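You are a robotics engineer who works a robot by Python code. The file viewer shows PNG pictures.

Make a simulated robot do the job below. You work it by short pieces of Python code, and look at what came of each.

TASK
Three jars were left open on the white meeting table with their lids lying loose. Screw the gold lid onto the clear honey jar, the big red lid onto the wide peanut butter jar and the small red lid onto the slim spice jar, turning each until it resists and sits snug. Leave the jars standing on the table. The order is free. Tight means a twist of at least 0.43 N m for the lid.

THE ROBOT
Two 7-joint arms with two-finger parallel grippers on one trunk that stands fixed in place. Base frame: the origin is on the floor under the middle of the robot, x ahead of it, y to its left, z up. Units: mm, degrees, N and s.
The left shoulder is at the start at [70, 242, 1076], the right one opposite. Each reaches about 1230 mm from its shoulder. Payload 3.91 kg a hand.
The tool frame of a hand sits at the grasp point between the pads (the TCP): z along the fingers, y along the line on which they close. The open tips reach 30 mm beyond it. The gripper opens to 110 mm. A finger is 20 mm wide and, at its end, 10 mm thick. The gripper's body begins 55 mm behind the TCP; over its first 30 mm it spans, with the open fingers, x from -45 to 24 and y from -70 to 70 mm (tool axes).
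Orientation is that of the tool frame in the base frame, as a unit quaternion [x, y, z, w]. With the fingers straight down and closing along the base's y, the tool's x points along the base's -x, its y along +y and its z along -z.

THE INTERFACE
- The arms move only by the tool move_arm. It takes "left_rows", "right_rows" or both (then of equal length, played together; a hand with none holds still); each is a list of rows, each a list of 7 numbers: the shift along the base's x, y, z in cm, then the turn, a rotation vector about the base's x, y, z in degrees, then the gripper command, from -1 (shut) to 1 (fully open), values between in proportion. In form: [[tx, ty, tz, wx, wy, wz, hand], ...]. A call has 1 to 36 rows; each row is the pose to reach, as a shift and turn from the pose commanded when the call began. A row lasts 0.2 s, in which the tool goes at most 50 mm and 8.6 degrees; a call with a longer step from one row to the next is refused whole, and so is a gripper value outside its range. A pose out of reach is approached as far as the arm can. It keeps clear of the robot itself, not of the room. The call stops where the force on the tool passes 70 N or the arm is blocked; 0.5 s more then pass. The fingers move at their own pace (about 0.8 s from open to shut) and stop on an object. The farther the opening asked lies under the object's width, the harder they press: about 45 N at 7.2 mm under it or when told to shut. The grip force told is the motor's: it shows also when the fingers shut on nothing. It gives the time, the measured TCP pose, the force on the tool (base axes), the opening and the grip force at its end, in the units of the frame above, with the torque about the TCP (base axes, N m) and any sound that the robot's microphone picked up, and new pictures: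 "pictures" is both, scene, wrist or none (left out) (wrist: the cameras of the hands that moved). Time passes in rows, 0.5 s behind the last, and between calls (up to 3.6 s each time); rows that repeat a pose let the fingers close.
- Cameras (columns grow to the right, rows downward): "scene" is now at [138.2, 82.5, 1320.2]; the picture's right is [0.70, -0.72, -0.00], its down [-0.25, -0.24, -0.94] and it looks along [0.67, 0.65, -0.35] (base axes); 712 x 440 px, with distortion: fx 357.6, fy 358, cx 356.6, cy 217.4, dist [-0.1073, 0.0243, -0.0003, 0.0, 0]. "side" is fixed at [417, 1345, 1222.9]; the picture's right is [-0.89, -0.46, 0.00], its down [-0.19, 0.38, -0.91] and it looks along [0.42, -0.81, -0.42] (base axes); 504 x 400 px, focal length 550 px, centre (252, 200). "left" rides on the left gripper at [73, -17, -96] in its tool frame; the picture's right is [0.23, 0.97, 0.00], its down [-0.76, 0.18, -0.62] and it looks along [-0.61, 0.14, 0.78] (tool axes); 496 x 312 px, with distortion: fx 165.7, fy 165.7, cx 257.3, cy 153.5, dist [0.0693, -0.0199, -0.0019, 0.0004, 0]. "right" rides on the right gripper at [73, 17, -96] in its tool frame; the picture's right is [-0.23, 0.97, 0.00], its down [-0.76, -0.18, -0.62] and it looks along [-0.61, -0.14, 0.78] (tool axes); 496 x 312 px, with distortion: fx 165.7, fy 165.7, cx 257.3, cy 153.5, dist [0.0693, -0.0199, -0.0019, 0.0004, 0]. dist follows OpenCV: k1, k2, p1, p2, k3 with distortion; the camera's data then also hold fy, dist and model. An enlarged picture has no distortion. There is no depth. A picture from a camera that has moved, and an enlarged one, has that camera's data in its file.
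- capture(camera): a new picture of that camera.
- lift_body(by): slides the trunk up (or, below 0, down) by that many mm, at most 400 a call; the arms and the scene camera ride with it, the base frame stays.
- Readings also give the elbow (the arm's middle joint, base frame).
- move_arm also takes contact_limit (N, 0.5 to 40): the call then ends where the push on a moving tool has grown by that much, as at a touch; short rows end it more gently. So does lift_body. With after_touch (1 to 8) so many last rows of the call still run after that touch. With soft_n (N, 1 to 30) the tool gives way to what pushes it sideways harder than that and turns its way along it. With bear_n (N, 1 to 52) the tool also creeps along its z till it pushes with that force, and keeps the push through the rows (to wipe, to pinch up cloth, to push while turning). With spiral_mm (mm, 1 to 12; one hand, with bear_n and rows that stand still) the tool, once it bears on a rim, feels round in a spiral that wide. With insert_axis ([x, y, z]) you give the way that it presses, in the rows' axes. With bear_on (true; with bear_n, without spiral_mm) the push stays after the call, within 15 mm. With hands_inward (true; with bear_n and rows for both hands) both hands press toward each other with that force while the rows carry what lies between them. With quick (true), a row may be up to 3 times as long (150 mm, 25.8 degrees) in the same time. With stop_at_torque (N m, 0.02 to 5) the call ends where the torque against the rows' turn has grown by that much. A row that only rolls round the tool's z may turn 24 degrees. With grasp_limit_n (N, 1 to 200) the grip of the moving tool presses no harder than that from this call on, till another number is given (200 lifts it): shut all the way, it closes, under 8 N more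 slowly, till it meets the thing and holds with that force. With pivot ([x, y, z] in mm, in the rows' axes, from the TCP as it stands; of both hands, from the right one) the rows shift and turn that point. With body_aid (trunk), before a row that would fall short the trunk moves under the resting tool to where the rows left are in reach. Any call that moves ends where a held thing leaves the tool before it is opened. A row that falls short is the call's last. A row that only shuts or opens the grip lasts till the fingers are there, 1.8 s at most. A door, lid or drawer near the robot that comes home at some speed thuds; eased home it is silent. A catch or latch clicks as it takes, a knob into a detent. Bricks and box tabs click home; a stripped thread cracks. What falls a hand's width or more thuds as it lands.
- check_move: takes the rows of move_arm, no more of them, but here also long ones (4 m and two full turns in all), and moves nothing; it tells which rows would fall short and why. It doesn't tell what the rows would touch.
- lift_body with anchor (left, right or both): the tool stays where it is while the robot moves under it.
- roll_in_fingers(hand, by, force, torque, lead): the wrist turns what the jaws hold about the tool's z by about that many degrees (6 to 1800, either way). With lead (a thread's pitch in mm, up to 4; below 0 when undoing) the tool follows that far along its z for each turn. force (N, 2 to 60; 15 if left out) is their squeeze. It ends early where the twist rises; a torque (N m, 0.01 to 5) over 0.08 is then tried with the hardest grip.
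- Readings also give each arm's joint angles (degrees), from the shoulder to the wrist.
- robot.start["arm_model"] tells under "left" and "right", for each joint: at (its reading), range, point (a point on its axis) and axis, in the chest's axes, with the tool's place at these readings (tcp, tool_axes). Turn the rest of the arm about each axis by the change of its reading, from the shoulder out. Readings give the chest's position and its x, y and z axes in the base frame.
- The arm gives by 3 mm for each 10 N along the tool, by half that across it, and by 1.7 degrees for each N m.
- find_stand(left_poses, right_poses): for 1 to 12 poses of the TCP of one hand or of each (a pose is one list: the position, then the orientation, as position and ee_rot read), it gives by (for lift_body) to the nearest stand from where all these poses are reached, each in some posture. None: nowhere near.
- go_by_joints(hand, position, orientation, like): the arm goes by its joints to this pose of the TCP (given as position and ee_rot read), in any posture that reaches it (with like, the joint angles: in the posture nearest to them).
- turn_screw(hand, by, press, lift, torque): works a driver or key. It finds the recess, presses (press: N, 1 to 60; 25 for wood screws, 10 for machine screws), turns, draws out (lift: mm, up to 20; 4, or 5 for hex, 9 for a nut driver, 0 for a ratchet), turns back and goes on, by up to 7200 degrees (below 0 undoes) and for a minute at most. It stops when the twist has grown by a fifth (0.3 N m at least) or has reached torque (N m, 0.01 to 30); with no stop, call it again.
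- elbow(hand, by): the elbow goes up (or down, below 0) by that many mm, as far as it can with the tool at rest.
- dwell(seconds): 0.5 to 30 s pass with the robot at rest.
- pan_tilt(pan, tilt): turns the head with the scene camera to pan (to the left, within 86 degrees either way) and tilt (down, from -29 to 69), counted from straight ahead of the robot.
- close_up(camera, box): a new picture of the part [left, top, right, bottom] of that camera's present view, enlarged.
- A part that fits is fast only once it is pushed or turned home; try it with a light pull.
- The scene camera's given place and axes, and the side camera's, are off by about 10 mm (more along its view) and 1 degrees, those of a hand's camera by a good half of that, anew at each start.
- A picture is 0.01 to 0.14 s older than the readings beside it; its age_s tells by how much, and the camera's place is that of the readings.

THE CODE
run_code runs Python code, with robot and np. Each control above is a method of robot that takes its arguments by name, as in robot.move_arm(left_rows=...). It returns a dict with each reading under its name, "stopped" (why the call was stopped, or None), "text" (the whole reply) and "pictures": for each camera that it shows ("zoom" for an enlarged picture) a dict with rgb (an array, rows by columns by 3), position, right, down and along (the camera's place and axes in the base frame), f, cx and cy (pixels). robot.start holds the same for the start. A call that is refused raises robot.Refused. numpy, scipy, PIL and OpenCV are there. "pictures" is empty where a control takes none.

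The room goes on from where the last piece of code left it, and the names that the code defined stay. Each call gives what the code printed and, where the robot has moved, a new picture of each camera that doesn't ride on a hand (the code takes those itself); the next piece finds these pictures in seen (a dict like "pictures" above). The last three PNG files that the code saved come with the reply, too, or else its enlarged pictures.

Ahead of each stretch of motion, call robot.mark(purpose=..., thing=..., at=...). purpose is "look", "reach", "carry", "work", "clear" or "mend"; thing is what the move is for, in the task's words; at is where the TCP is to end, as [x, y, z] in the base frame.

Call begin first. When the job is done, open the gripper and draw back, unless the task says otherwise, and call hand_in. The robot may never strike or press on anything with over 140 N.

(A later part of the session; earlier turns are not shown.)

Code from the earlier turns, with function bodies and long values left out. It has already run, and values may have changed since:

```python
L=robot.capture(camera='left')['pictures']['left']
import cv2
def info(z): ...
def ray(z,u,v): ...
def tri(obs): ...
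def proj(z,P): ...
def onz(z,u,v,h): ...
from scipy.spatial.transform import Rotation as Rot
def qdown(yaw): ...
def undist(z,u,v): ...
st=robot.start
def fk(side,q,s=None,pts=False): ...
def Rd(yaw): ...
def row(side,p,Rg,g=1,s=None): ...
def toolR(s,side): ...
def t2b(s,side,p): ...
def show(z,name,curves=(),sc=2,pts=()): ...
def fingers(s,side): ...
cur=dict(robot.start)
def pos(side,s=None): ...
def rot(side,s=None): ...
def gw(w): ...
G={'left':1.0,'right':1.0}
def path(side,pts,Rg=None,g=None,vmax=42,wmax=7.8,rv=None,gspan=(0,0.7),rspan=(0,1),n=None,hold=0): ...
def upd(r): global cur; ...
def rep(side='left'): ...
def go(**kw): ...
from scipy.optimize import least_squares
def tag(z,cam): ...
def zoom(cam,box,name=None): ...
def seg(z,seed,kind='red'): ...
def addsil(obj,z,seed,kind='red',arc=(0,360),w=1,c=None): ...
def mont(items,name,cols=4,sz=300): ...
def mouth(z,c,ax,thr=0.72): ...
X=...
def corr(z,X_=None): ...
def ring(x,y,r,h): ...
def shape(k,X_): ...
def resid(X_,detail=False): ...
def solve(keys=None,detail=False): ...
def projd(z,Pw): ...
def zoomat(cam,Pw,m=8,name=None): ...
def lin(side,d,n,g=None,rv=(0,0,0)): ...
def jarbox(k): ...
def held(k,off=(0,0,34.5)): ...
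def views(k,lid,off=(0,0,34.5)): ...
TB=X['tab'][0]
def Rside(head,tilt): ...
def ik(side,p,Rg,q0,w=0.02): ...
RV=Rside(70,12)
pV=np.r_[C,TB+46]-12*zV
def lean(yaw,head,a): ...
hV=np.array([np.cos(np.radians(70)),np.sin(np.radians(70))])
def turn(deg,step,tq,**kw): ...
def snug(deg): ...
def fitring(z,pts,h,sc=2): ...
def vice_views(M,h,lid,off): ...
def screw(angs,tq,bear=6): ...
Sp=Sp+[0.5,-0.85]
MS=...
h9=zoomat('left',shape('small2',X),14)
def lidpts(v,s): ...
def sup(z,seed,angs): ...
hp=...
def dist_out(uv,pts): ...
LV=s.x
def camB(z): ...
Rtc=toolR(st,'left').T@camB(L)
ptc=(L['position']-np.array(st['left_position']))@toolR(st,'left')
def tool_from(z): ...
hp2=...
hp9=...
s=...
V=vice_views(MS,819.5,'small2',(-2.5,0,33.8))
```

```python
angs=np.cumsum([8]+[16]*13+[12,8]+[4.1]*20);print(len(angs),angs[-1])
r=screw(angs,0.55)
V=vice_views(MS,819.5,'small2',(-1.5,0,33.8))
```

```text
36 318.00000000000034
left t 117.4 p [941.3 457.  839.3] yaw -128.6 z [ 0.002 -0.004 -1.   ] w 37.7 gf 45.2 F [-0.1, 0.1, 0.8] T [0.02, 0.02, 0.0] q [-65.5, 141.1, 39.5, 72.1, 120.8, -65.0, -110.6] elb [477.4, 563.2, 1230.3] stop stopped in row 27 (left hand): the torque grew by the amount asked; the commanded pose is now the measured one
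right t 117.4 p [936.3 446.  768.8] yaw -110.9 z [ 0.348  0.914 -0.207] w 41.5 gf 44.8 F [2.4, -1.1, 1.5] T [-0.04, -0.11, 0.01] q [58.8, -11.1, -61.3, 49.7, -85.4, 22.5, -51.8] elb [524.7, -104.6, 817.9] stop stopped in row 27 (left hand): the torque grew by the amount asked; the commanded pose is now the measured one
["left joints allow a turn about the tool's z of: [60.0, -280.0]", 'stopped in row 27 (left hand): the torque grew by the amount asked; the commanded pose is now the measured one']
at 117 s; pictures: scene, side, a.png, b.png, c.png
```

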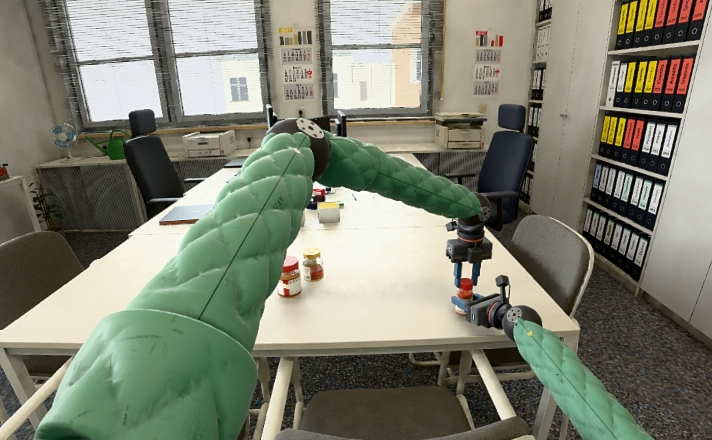

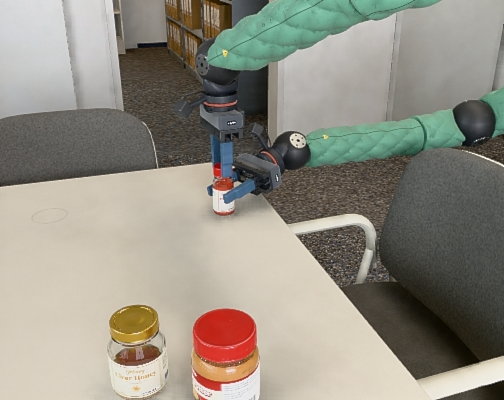

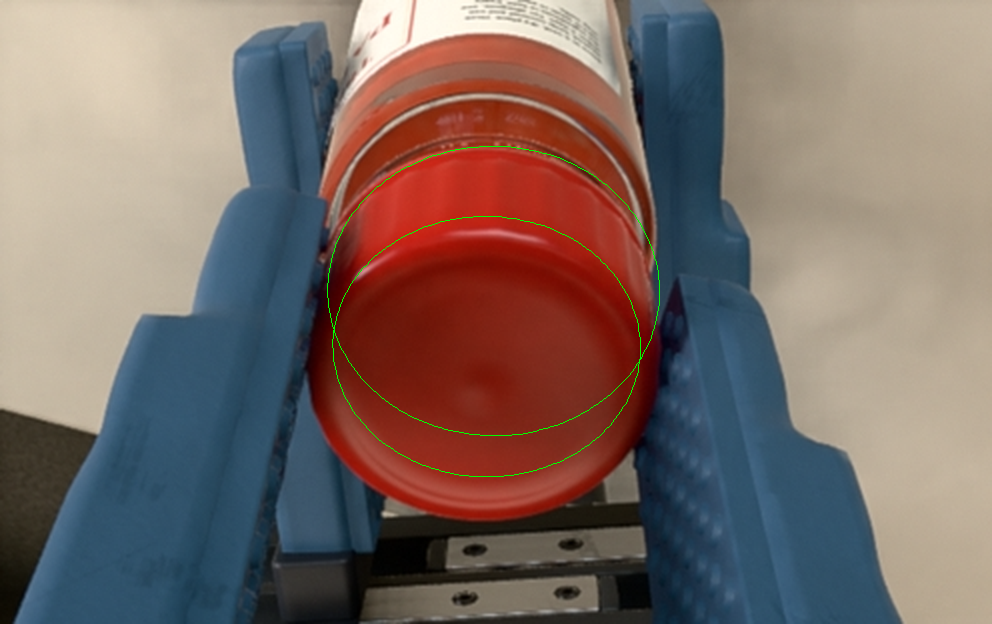

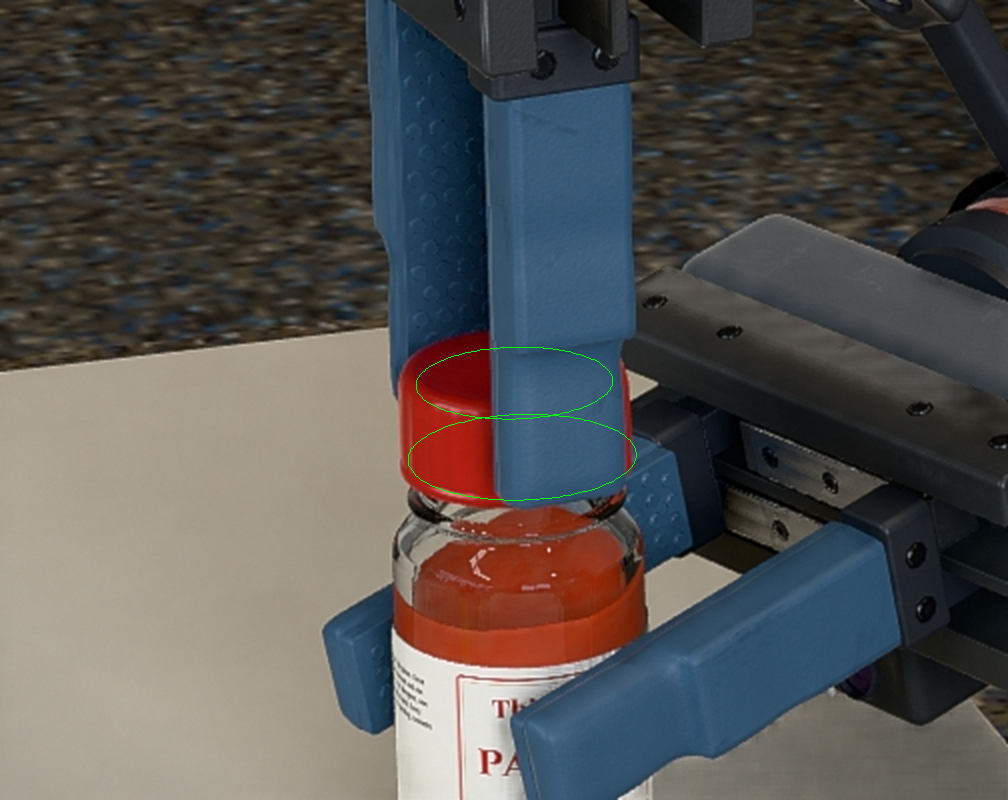

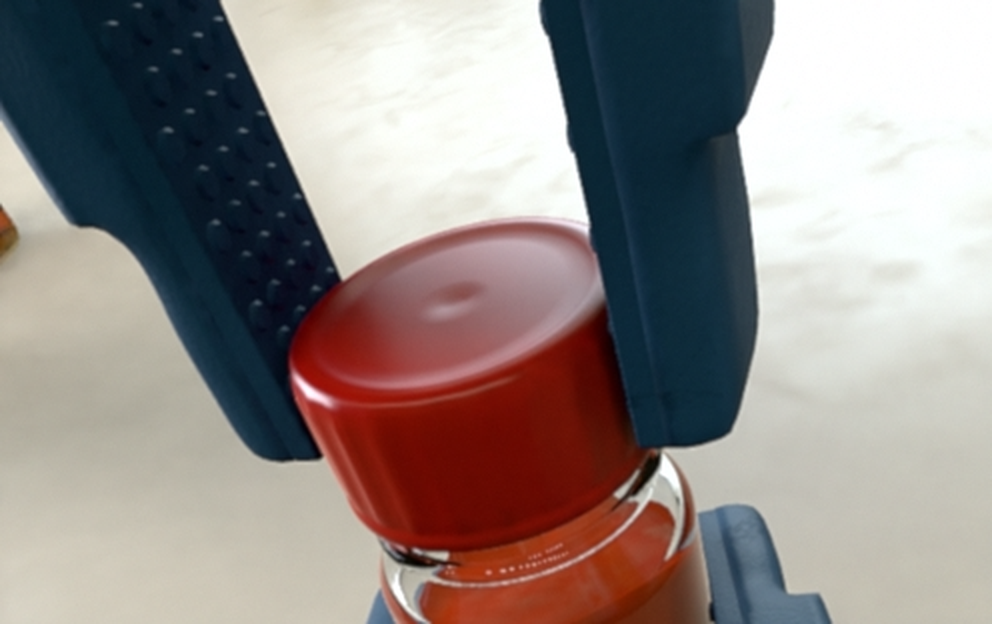

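```python
r=snug(3.2)
uS=(Sp-[70,242])/np.linalg.norm(Sp-[70,242])
for back in (35,45,70,90):
    q=Sp-back*uS
    print(back,q.round(),robot.check_move(left_rows=[row('left',[945,560,865],Rd(-120),-1,cur),row('left',[*q,838],Rd(-100),-1,cur)])['text'])
    print('   ',robot.find_stand(left_poses=[[*q,838]+qdown(-100)])['text'])
for a in (15,20,25,30):
    R1=lean(-180,0,a);R2=lean(-150,30,a)
    p1=np.r_[940.5,457.5,815]-22*R1.as_matrix()[:,2];p2=np.r_[Sp-10*uS,815]-22*R2.as_matrix()[:,2]
    print(a,robot.check_move(left_rows=[row('left',p1,R1,-1,cur),row('left',p1+[10,60,25],R1,-1,cur),row('left',p2+[0,0,20],R2,-1,cur),row('left',p2-[0,0,3],R2,-1,cur)])['text'])
```

```text
left t 118.5 p [940.2 457.7 838.5] yaw -130.5 z [ 0.003 -0.001 -1.   ] w 37.7 gf 44.8 F [-1.0, -0.1, 0.6] T [0.12, 0.14, 0.94] q [-64.6, 142.1, 37.0, 72.0, 122.9, -63.8, -113.5] elb [477.0, 555.9, 1240.5] stop None
right t 118.5 p [935.1 447.  767.8] yaw -112.3 z [ 0.371  0.905 -0.207] w 41.5 gf 45.5 F [1.0, -0.2, 3.6] T [-0.14, -0.05, -0.99] q [59.1, -10.9, -62.6, 50.1, -86.9, 20.8, -48.8] elb [532.0, -106.6, 822.7] stop None
["left joints allow a turn about the tool's z of: [50.0, -290.0]"]
35 [944. 741.] left hand would fall short: row 2 (row 2: joint 1, 2 at its end (1 is at the shoulder); short by 52.0 mm and 6.0 degrees; another posture of the arm reaches the last pose; with body_aid the robot looks for a place from which the rows are in reach)
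    by: None
45 [936. 736.] left hand would fall short: row 2 (row 2: joint 1, 2 at its end (1 is at the shoulder); short by 33.0 mm and 4.0 degrees; another posture of the arm reaches the last pose; with body_aid the robot looks for a place from which the rows are in reach)
    by: None
70 [914. 724.] every row is in reach
    by: 0.0
90 [896. 714.] every row is in reach
    by: 0.0
15 every row is in reach
20 every row is in reach
25 every row is in reach
30 every row is in reach
at 118 s; pictures: scene, side
```

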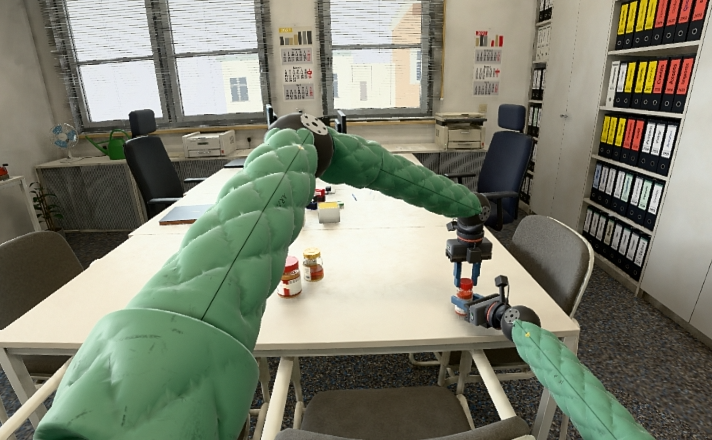

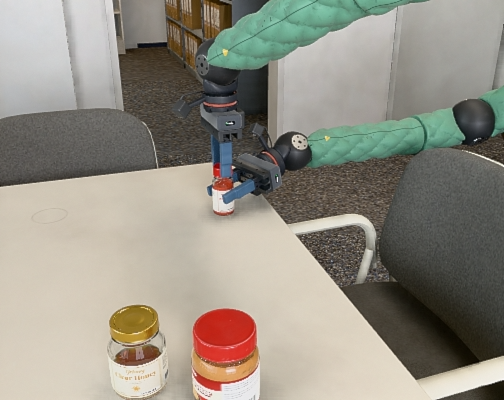

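```python
Cj=np.array([940.4,457.7])
robot.mark(purpose='clear',thing='spice jar',at=(pV-np.r_[115*hV,-55]).tolist())
go(right_rows=[[0,0,0,0,0,0,gw(76)]])
R1=lean(-160,20,18);p1=np.r_[Cj,815]-20*R1.as_matrix()[:,2]
G['left']=gw(56)
lr=path('left',[p1],R1,n=7);lrows=[[0,0,0,0,0,0,-1],[0,0,0,0,0,0,-1]]+[[0,0,0,0,0,0,gw(56)]]*4+lr
rrows=path('right',[pV-np.r_[60*hV,-12],pV-np.r_[115*hV,-55]],RV,n=8);rrows+=[rrows[-1]]*5
t=robot.check_move(left_rows=lrows,right_rows=rrows)['text'];print(t)
if t.startswith('every'):
    robot.mark(purpose='reach',thing='spice jar',at=p1.tolist())
    go(left_rows=lrows,right_rows=rrows)
    print(p1-pos('left'))
    sb2=[ring(*Cj,21,TB+2),ring(*Cj,21,TB+75),ring(*Cj,19,822)]
    e=zoom('side',[160,130,280,240]);show(corr(e),'b',sb2)
    h6=zoomat('left',np.vstack(sb2),25);show(corr(h6),'a',sb2)
```

```text
right t 119.4 p [936.1 446.8 767.4] yaw -110.9 z [ 0.348  0.914 -0.207] w 76.2 gf 0.0 F [0.0, -0.1, 0.0] T [0.02, 0.01, -0.01] q [58.7, -11.3, -60.9, 49.4, -84.9, 22.9, -52.6] elb [527.9, -106.7, 822.4] stop None
every row is in reach
left t 122.2 p [934.6 455.5 833.4] yaw -159.5 z [ 0.296  0.108 -0.949] w 55.9 gf 0.1 F [-0.2, -0.4, 0.3] T [0.04, 0.01, -0.02] q [-59.9, 139.1, 33.3, 84.5, 101.9, -47.2, -124.7] elb [452.0, 581.5, 1262.3] stop None
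right t 122.2 p [897.6 340.1 822.9] yaw -109.8 z [ 0.331  0.92  -0.208] w 76.2 gf 0.0 F [-0.5, 0.6, -0.3] T [-0.01, 0.01, -0.01] q [60.6, 4.8, -67.5, 73.2, -97.2, 22.0, -27.6] elb [551.1, -252.1, 823.2] stop None
[-0.00761979  0.08619927  0.62113033]
at 122 s; pictures: scene, side, b.png, a.png
```

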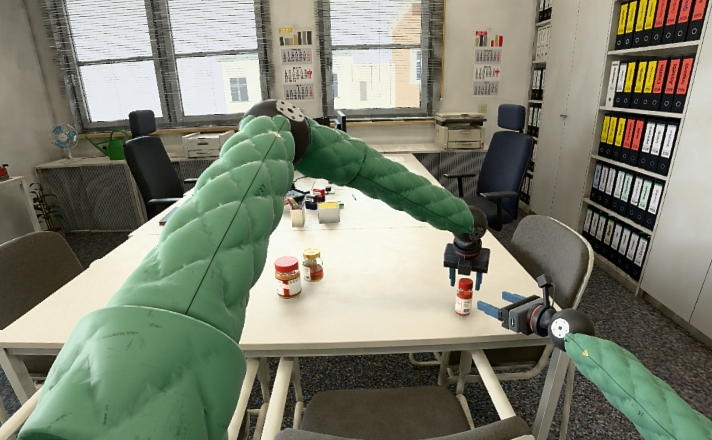

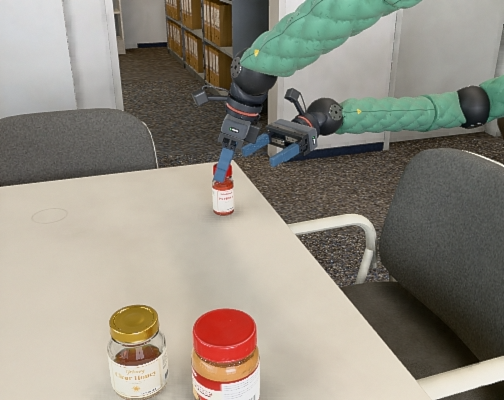

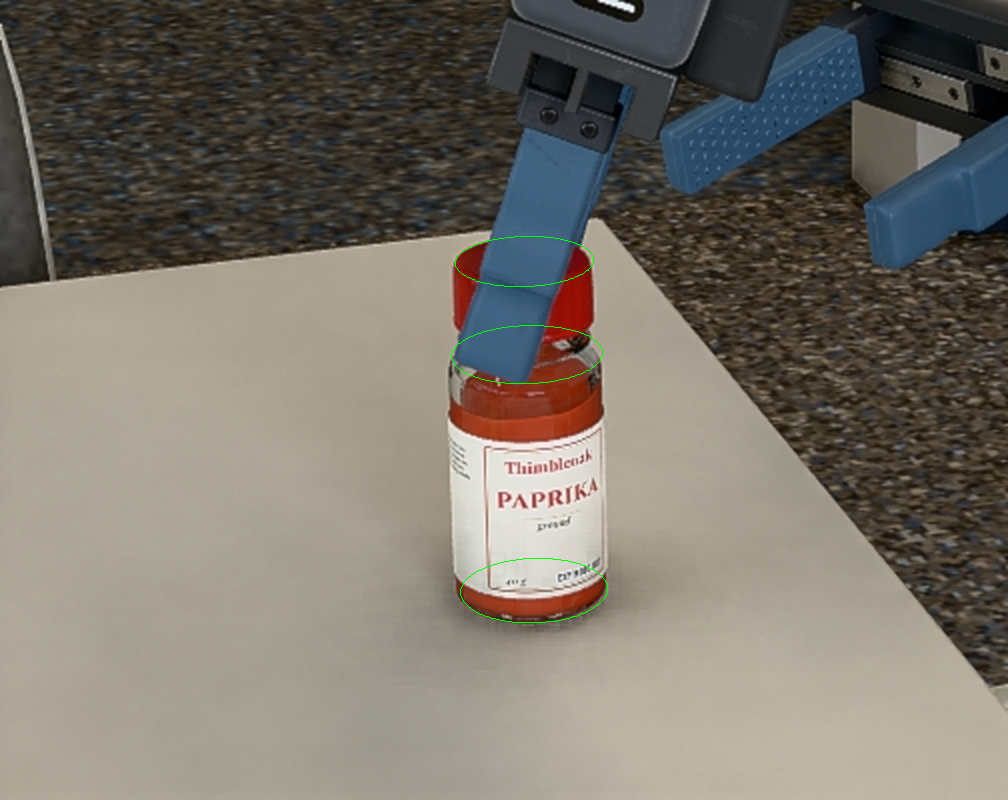

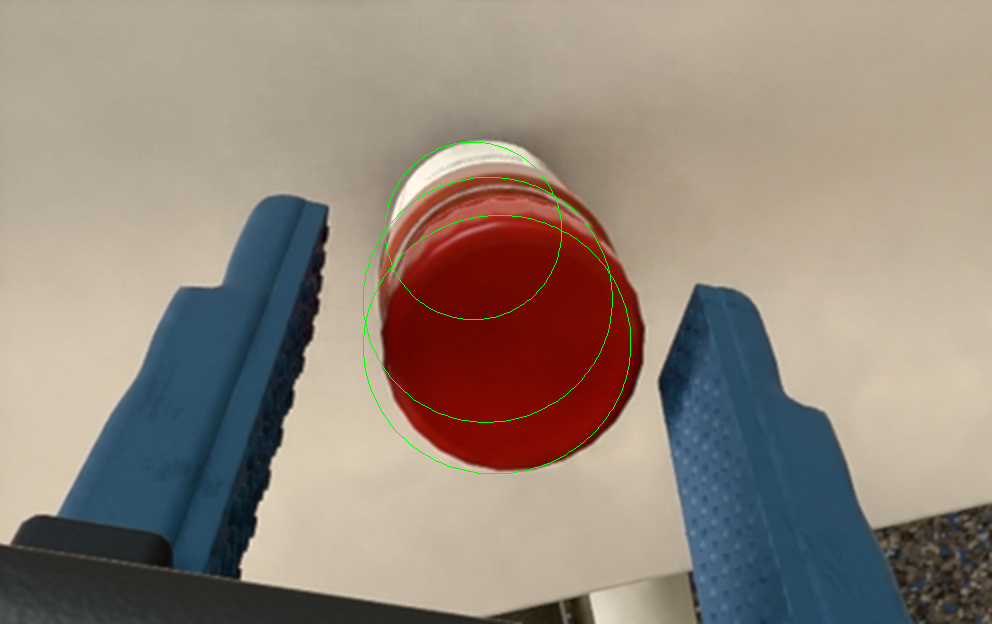

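```python
d=1.7*toolR(cur,'left')[:,1]+[0,0,1.0]
go(left_rows=lin('left',d,1,g=gw(48))+lin('left',d,1,g=-1))
assert 35<cur['left_width']<43
s3=dict(cur);p0=pos('left')
R2=Rot.from_euler('z',28,degrees=True)*rot('left');p2=np.r_[Sp-12*uS-20*R2.as_matrix()[:2,2],p0[2]]
rows=path('left',[p0+[3,22,20],[948,610,p0[2]+30],p2+[-2,-22,20],p2+[0,0,7]],R2,vmax=38,rspan=(0.05,0.9))
t=robot.check_move(left_rows=rows+[row('left',p2-[0,0,4],R2,-1,cur)])['text'];print(len(rows),t)
if t.startswith('every'):
    robot.mark(purpose='carry',thing='spice jar',at=p2.tolist())
    go(left_rows=rows)
    d=p2-pos('left');print(d)
    if np.linalg.norm(d[:2])<8:
        rv=(R2*rot('left').inv()).as_rotvec(degrees=True)
        go(left_rows=lin('left',[0,0,d[2]-1.0],4,rv=rv))
    zoom('side',[60,180,190,300],'a');zoom('scene',[350,215,430,285],'b')
```

```text
left t 123.1 p [935.8 453.6 835.1] yaw -159.7 z [ 0.293  0.101 -0.951] w 37.9 gf 45.1 F [-0.4, -0.4, 1.3] T [-0.01, 0.03, 0.01] q [-60.0, 139.2, 33.6, 84.3, 102.2, -47.5, -125.0] elb [452.0, 581.5, 1262.3] stop None
12 every row is in reach
left t 126.6 p [959.7 747.3 840.7] yaw -131.3 z [ 0.206  0.234 -0.95 ] w 37.9 gf 44.9 F [0.7, -1.7, -1.2] T [0.01, 0.0, -0.02] q [-63.7, 139.5, 17.8, 55.6, 127.7, -49.3, -134.5] elb [460.2, 584.8, 1231.8] stop None
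[ 0.30319289  0.9551849  -5.6       ]
left t 127.7 p [959.9 748.2 833.9] yaw -131.5 z [ 0.211  0.225 -0.951] w 37.9 gf 45.5 F [0.7, 0.8, -1.8] T [0.0, 0.02, 0.0] q [-63.8, 140.7, 14.7, 55.3, 132.3, -47.6, -136.5] elb [466.5, 576.9, 1233.9] stop None
at 128 s; pictures: scene, side, a.png, b.png
```

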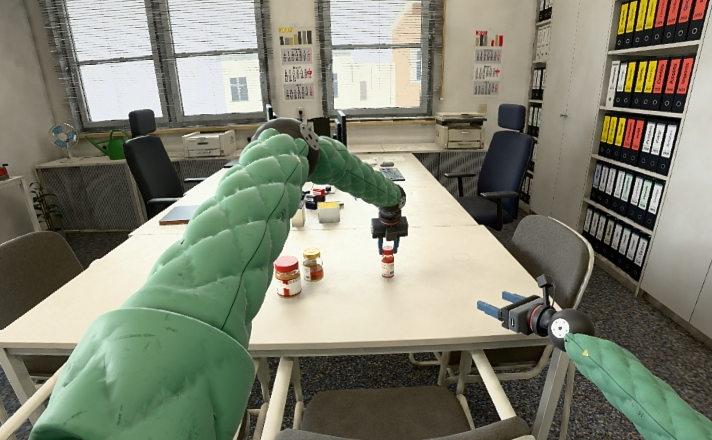

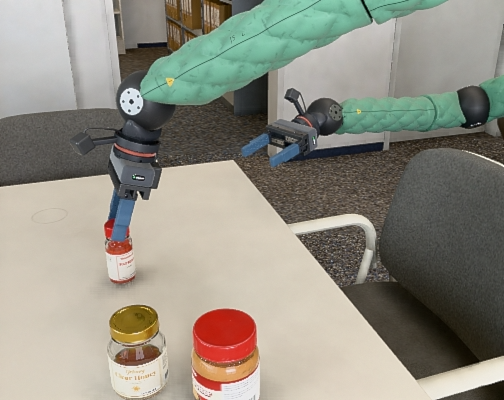

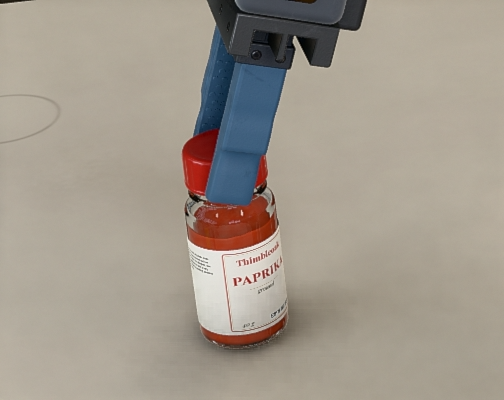

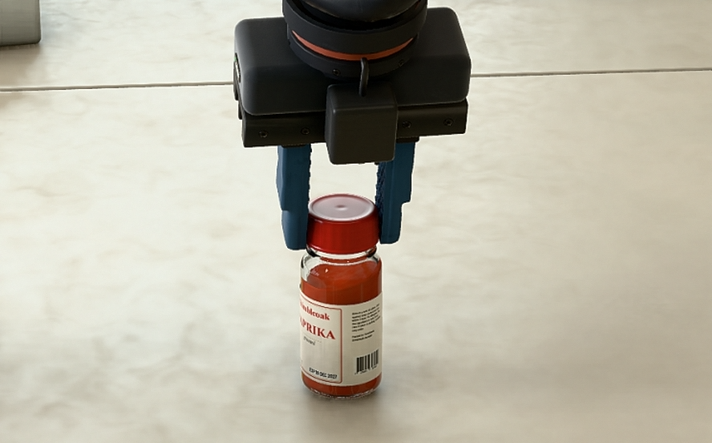

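```python
go(left_rows=lin('left',[0,0,-1.4],1))
p0=pos('left');zt=toolR(cur,'left')[:,2];tg=p0+[-75,-70,135]
robot.mark(purpose='clear',thing='spice jar',at=tg.tolist())
go(left_rows=[[0,0,0,0,0,0,gw(66)]])
rows=path('left',[p0-50*zt,tg],None,g=1,gspan=(0.2,0.9))
t=robot.check_move(left_rows=rows)['text'];print(t)
if t.startswith('every'): go(left_rows=rows)
zoom('scene',[265,235,345,305],'a');zoom('scene',[355,235,425,290],'b');zoom('side',[70,210,290,400],'c');
```

```text
left t 128.1 p [959.9 748.3 833.8] yaw -131.5 z [ 0.211  0.225 -0.951] w 37.9 gf 45.1 F [-0.1, -0.2, 0.7] T [0.02, 0.04, 0.01] q [-63.8, 140.7, 14.7, 55.2, 132.3, -47.6, -136.4] elb [466.5, 576.9, 1233.9] stop None
left t 128.9 p [959.3 747.  832.7] yaw -131.5 z [ 0.21   0.227 -0.951] w 65.5 gf 0.1 F [0.2, 0.1, 0.0] T [-0.02, 0.0, 0.01] q [-63.9, 140.8, 14.8, 55.2, 132.3, -47.7, -136.5] elb [469.0, 574.8, 1232.0] stop None
every row is in reach
left t 130.8 p [887.2 678.2 969.7] yaw -131.9 z [ 0.213  0.225 -0.951] w 110.0 gf 0.0 F [0.2, 0.3, -0.1] T [0.01, 0.0, 0.0] q [-43.3, 135.8, 14.7, 76.8, 116.8, -54.6, -122.3] elb [366.9, 613.5, 1340.1] stop None
at 131 s; pictures: scene, side, a.png, b.png, c.png
```

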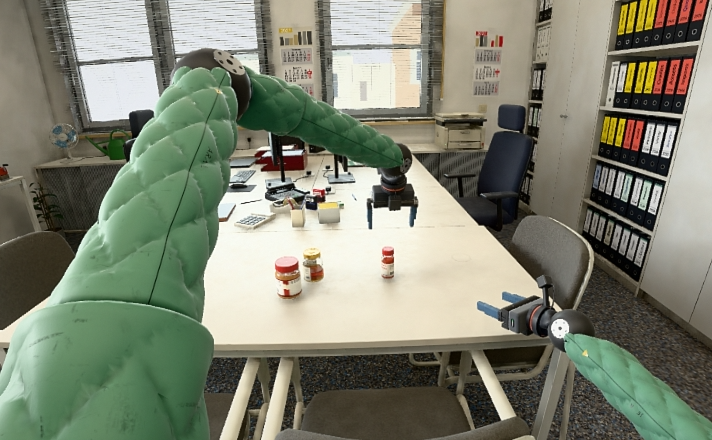

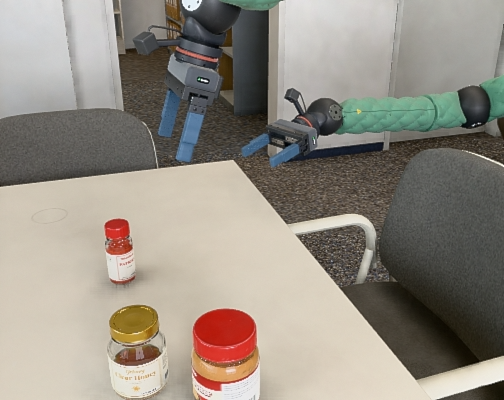

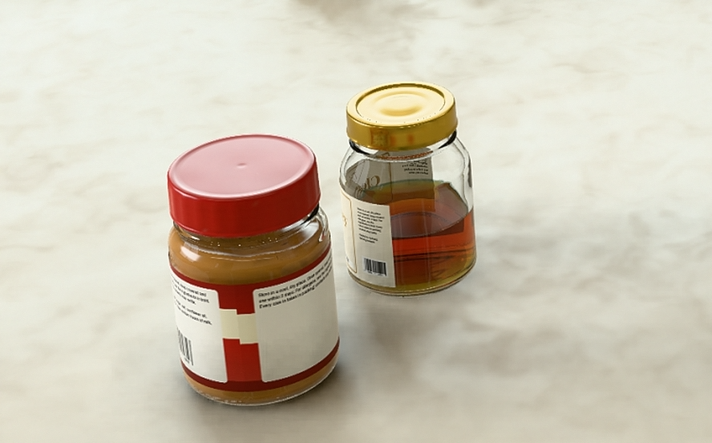

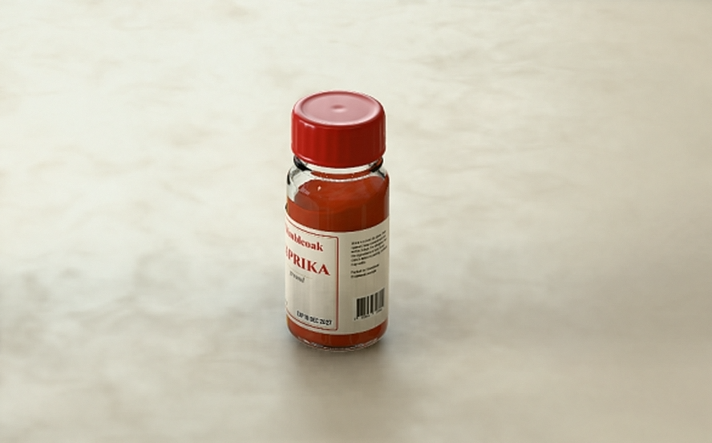

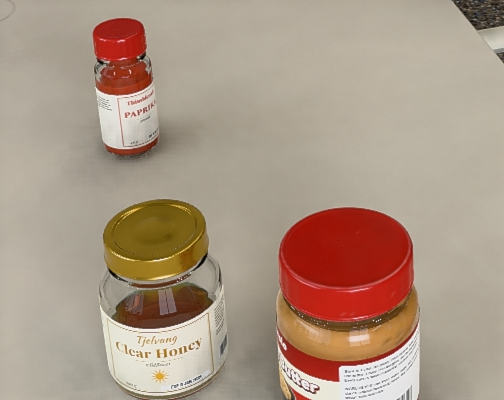

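Request:
hand_in()

```text
Handed in.
```

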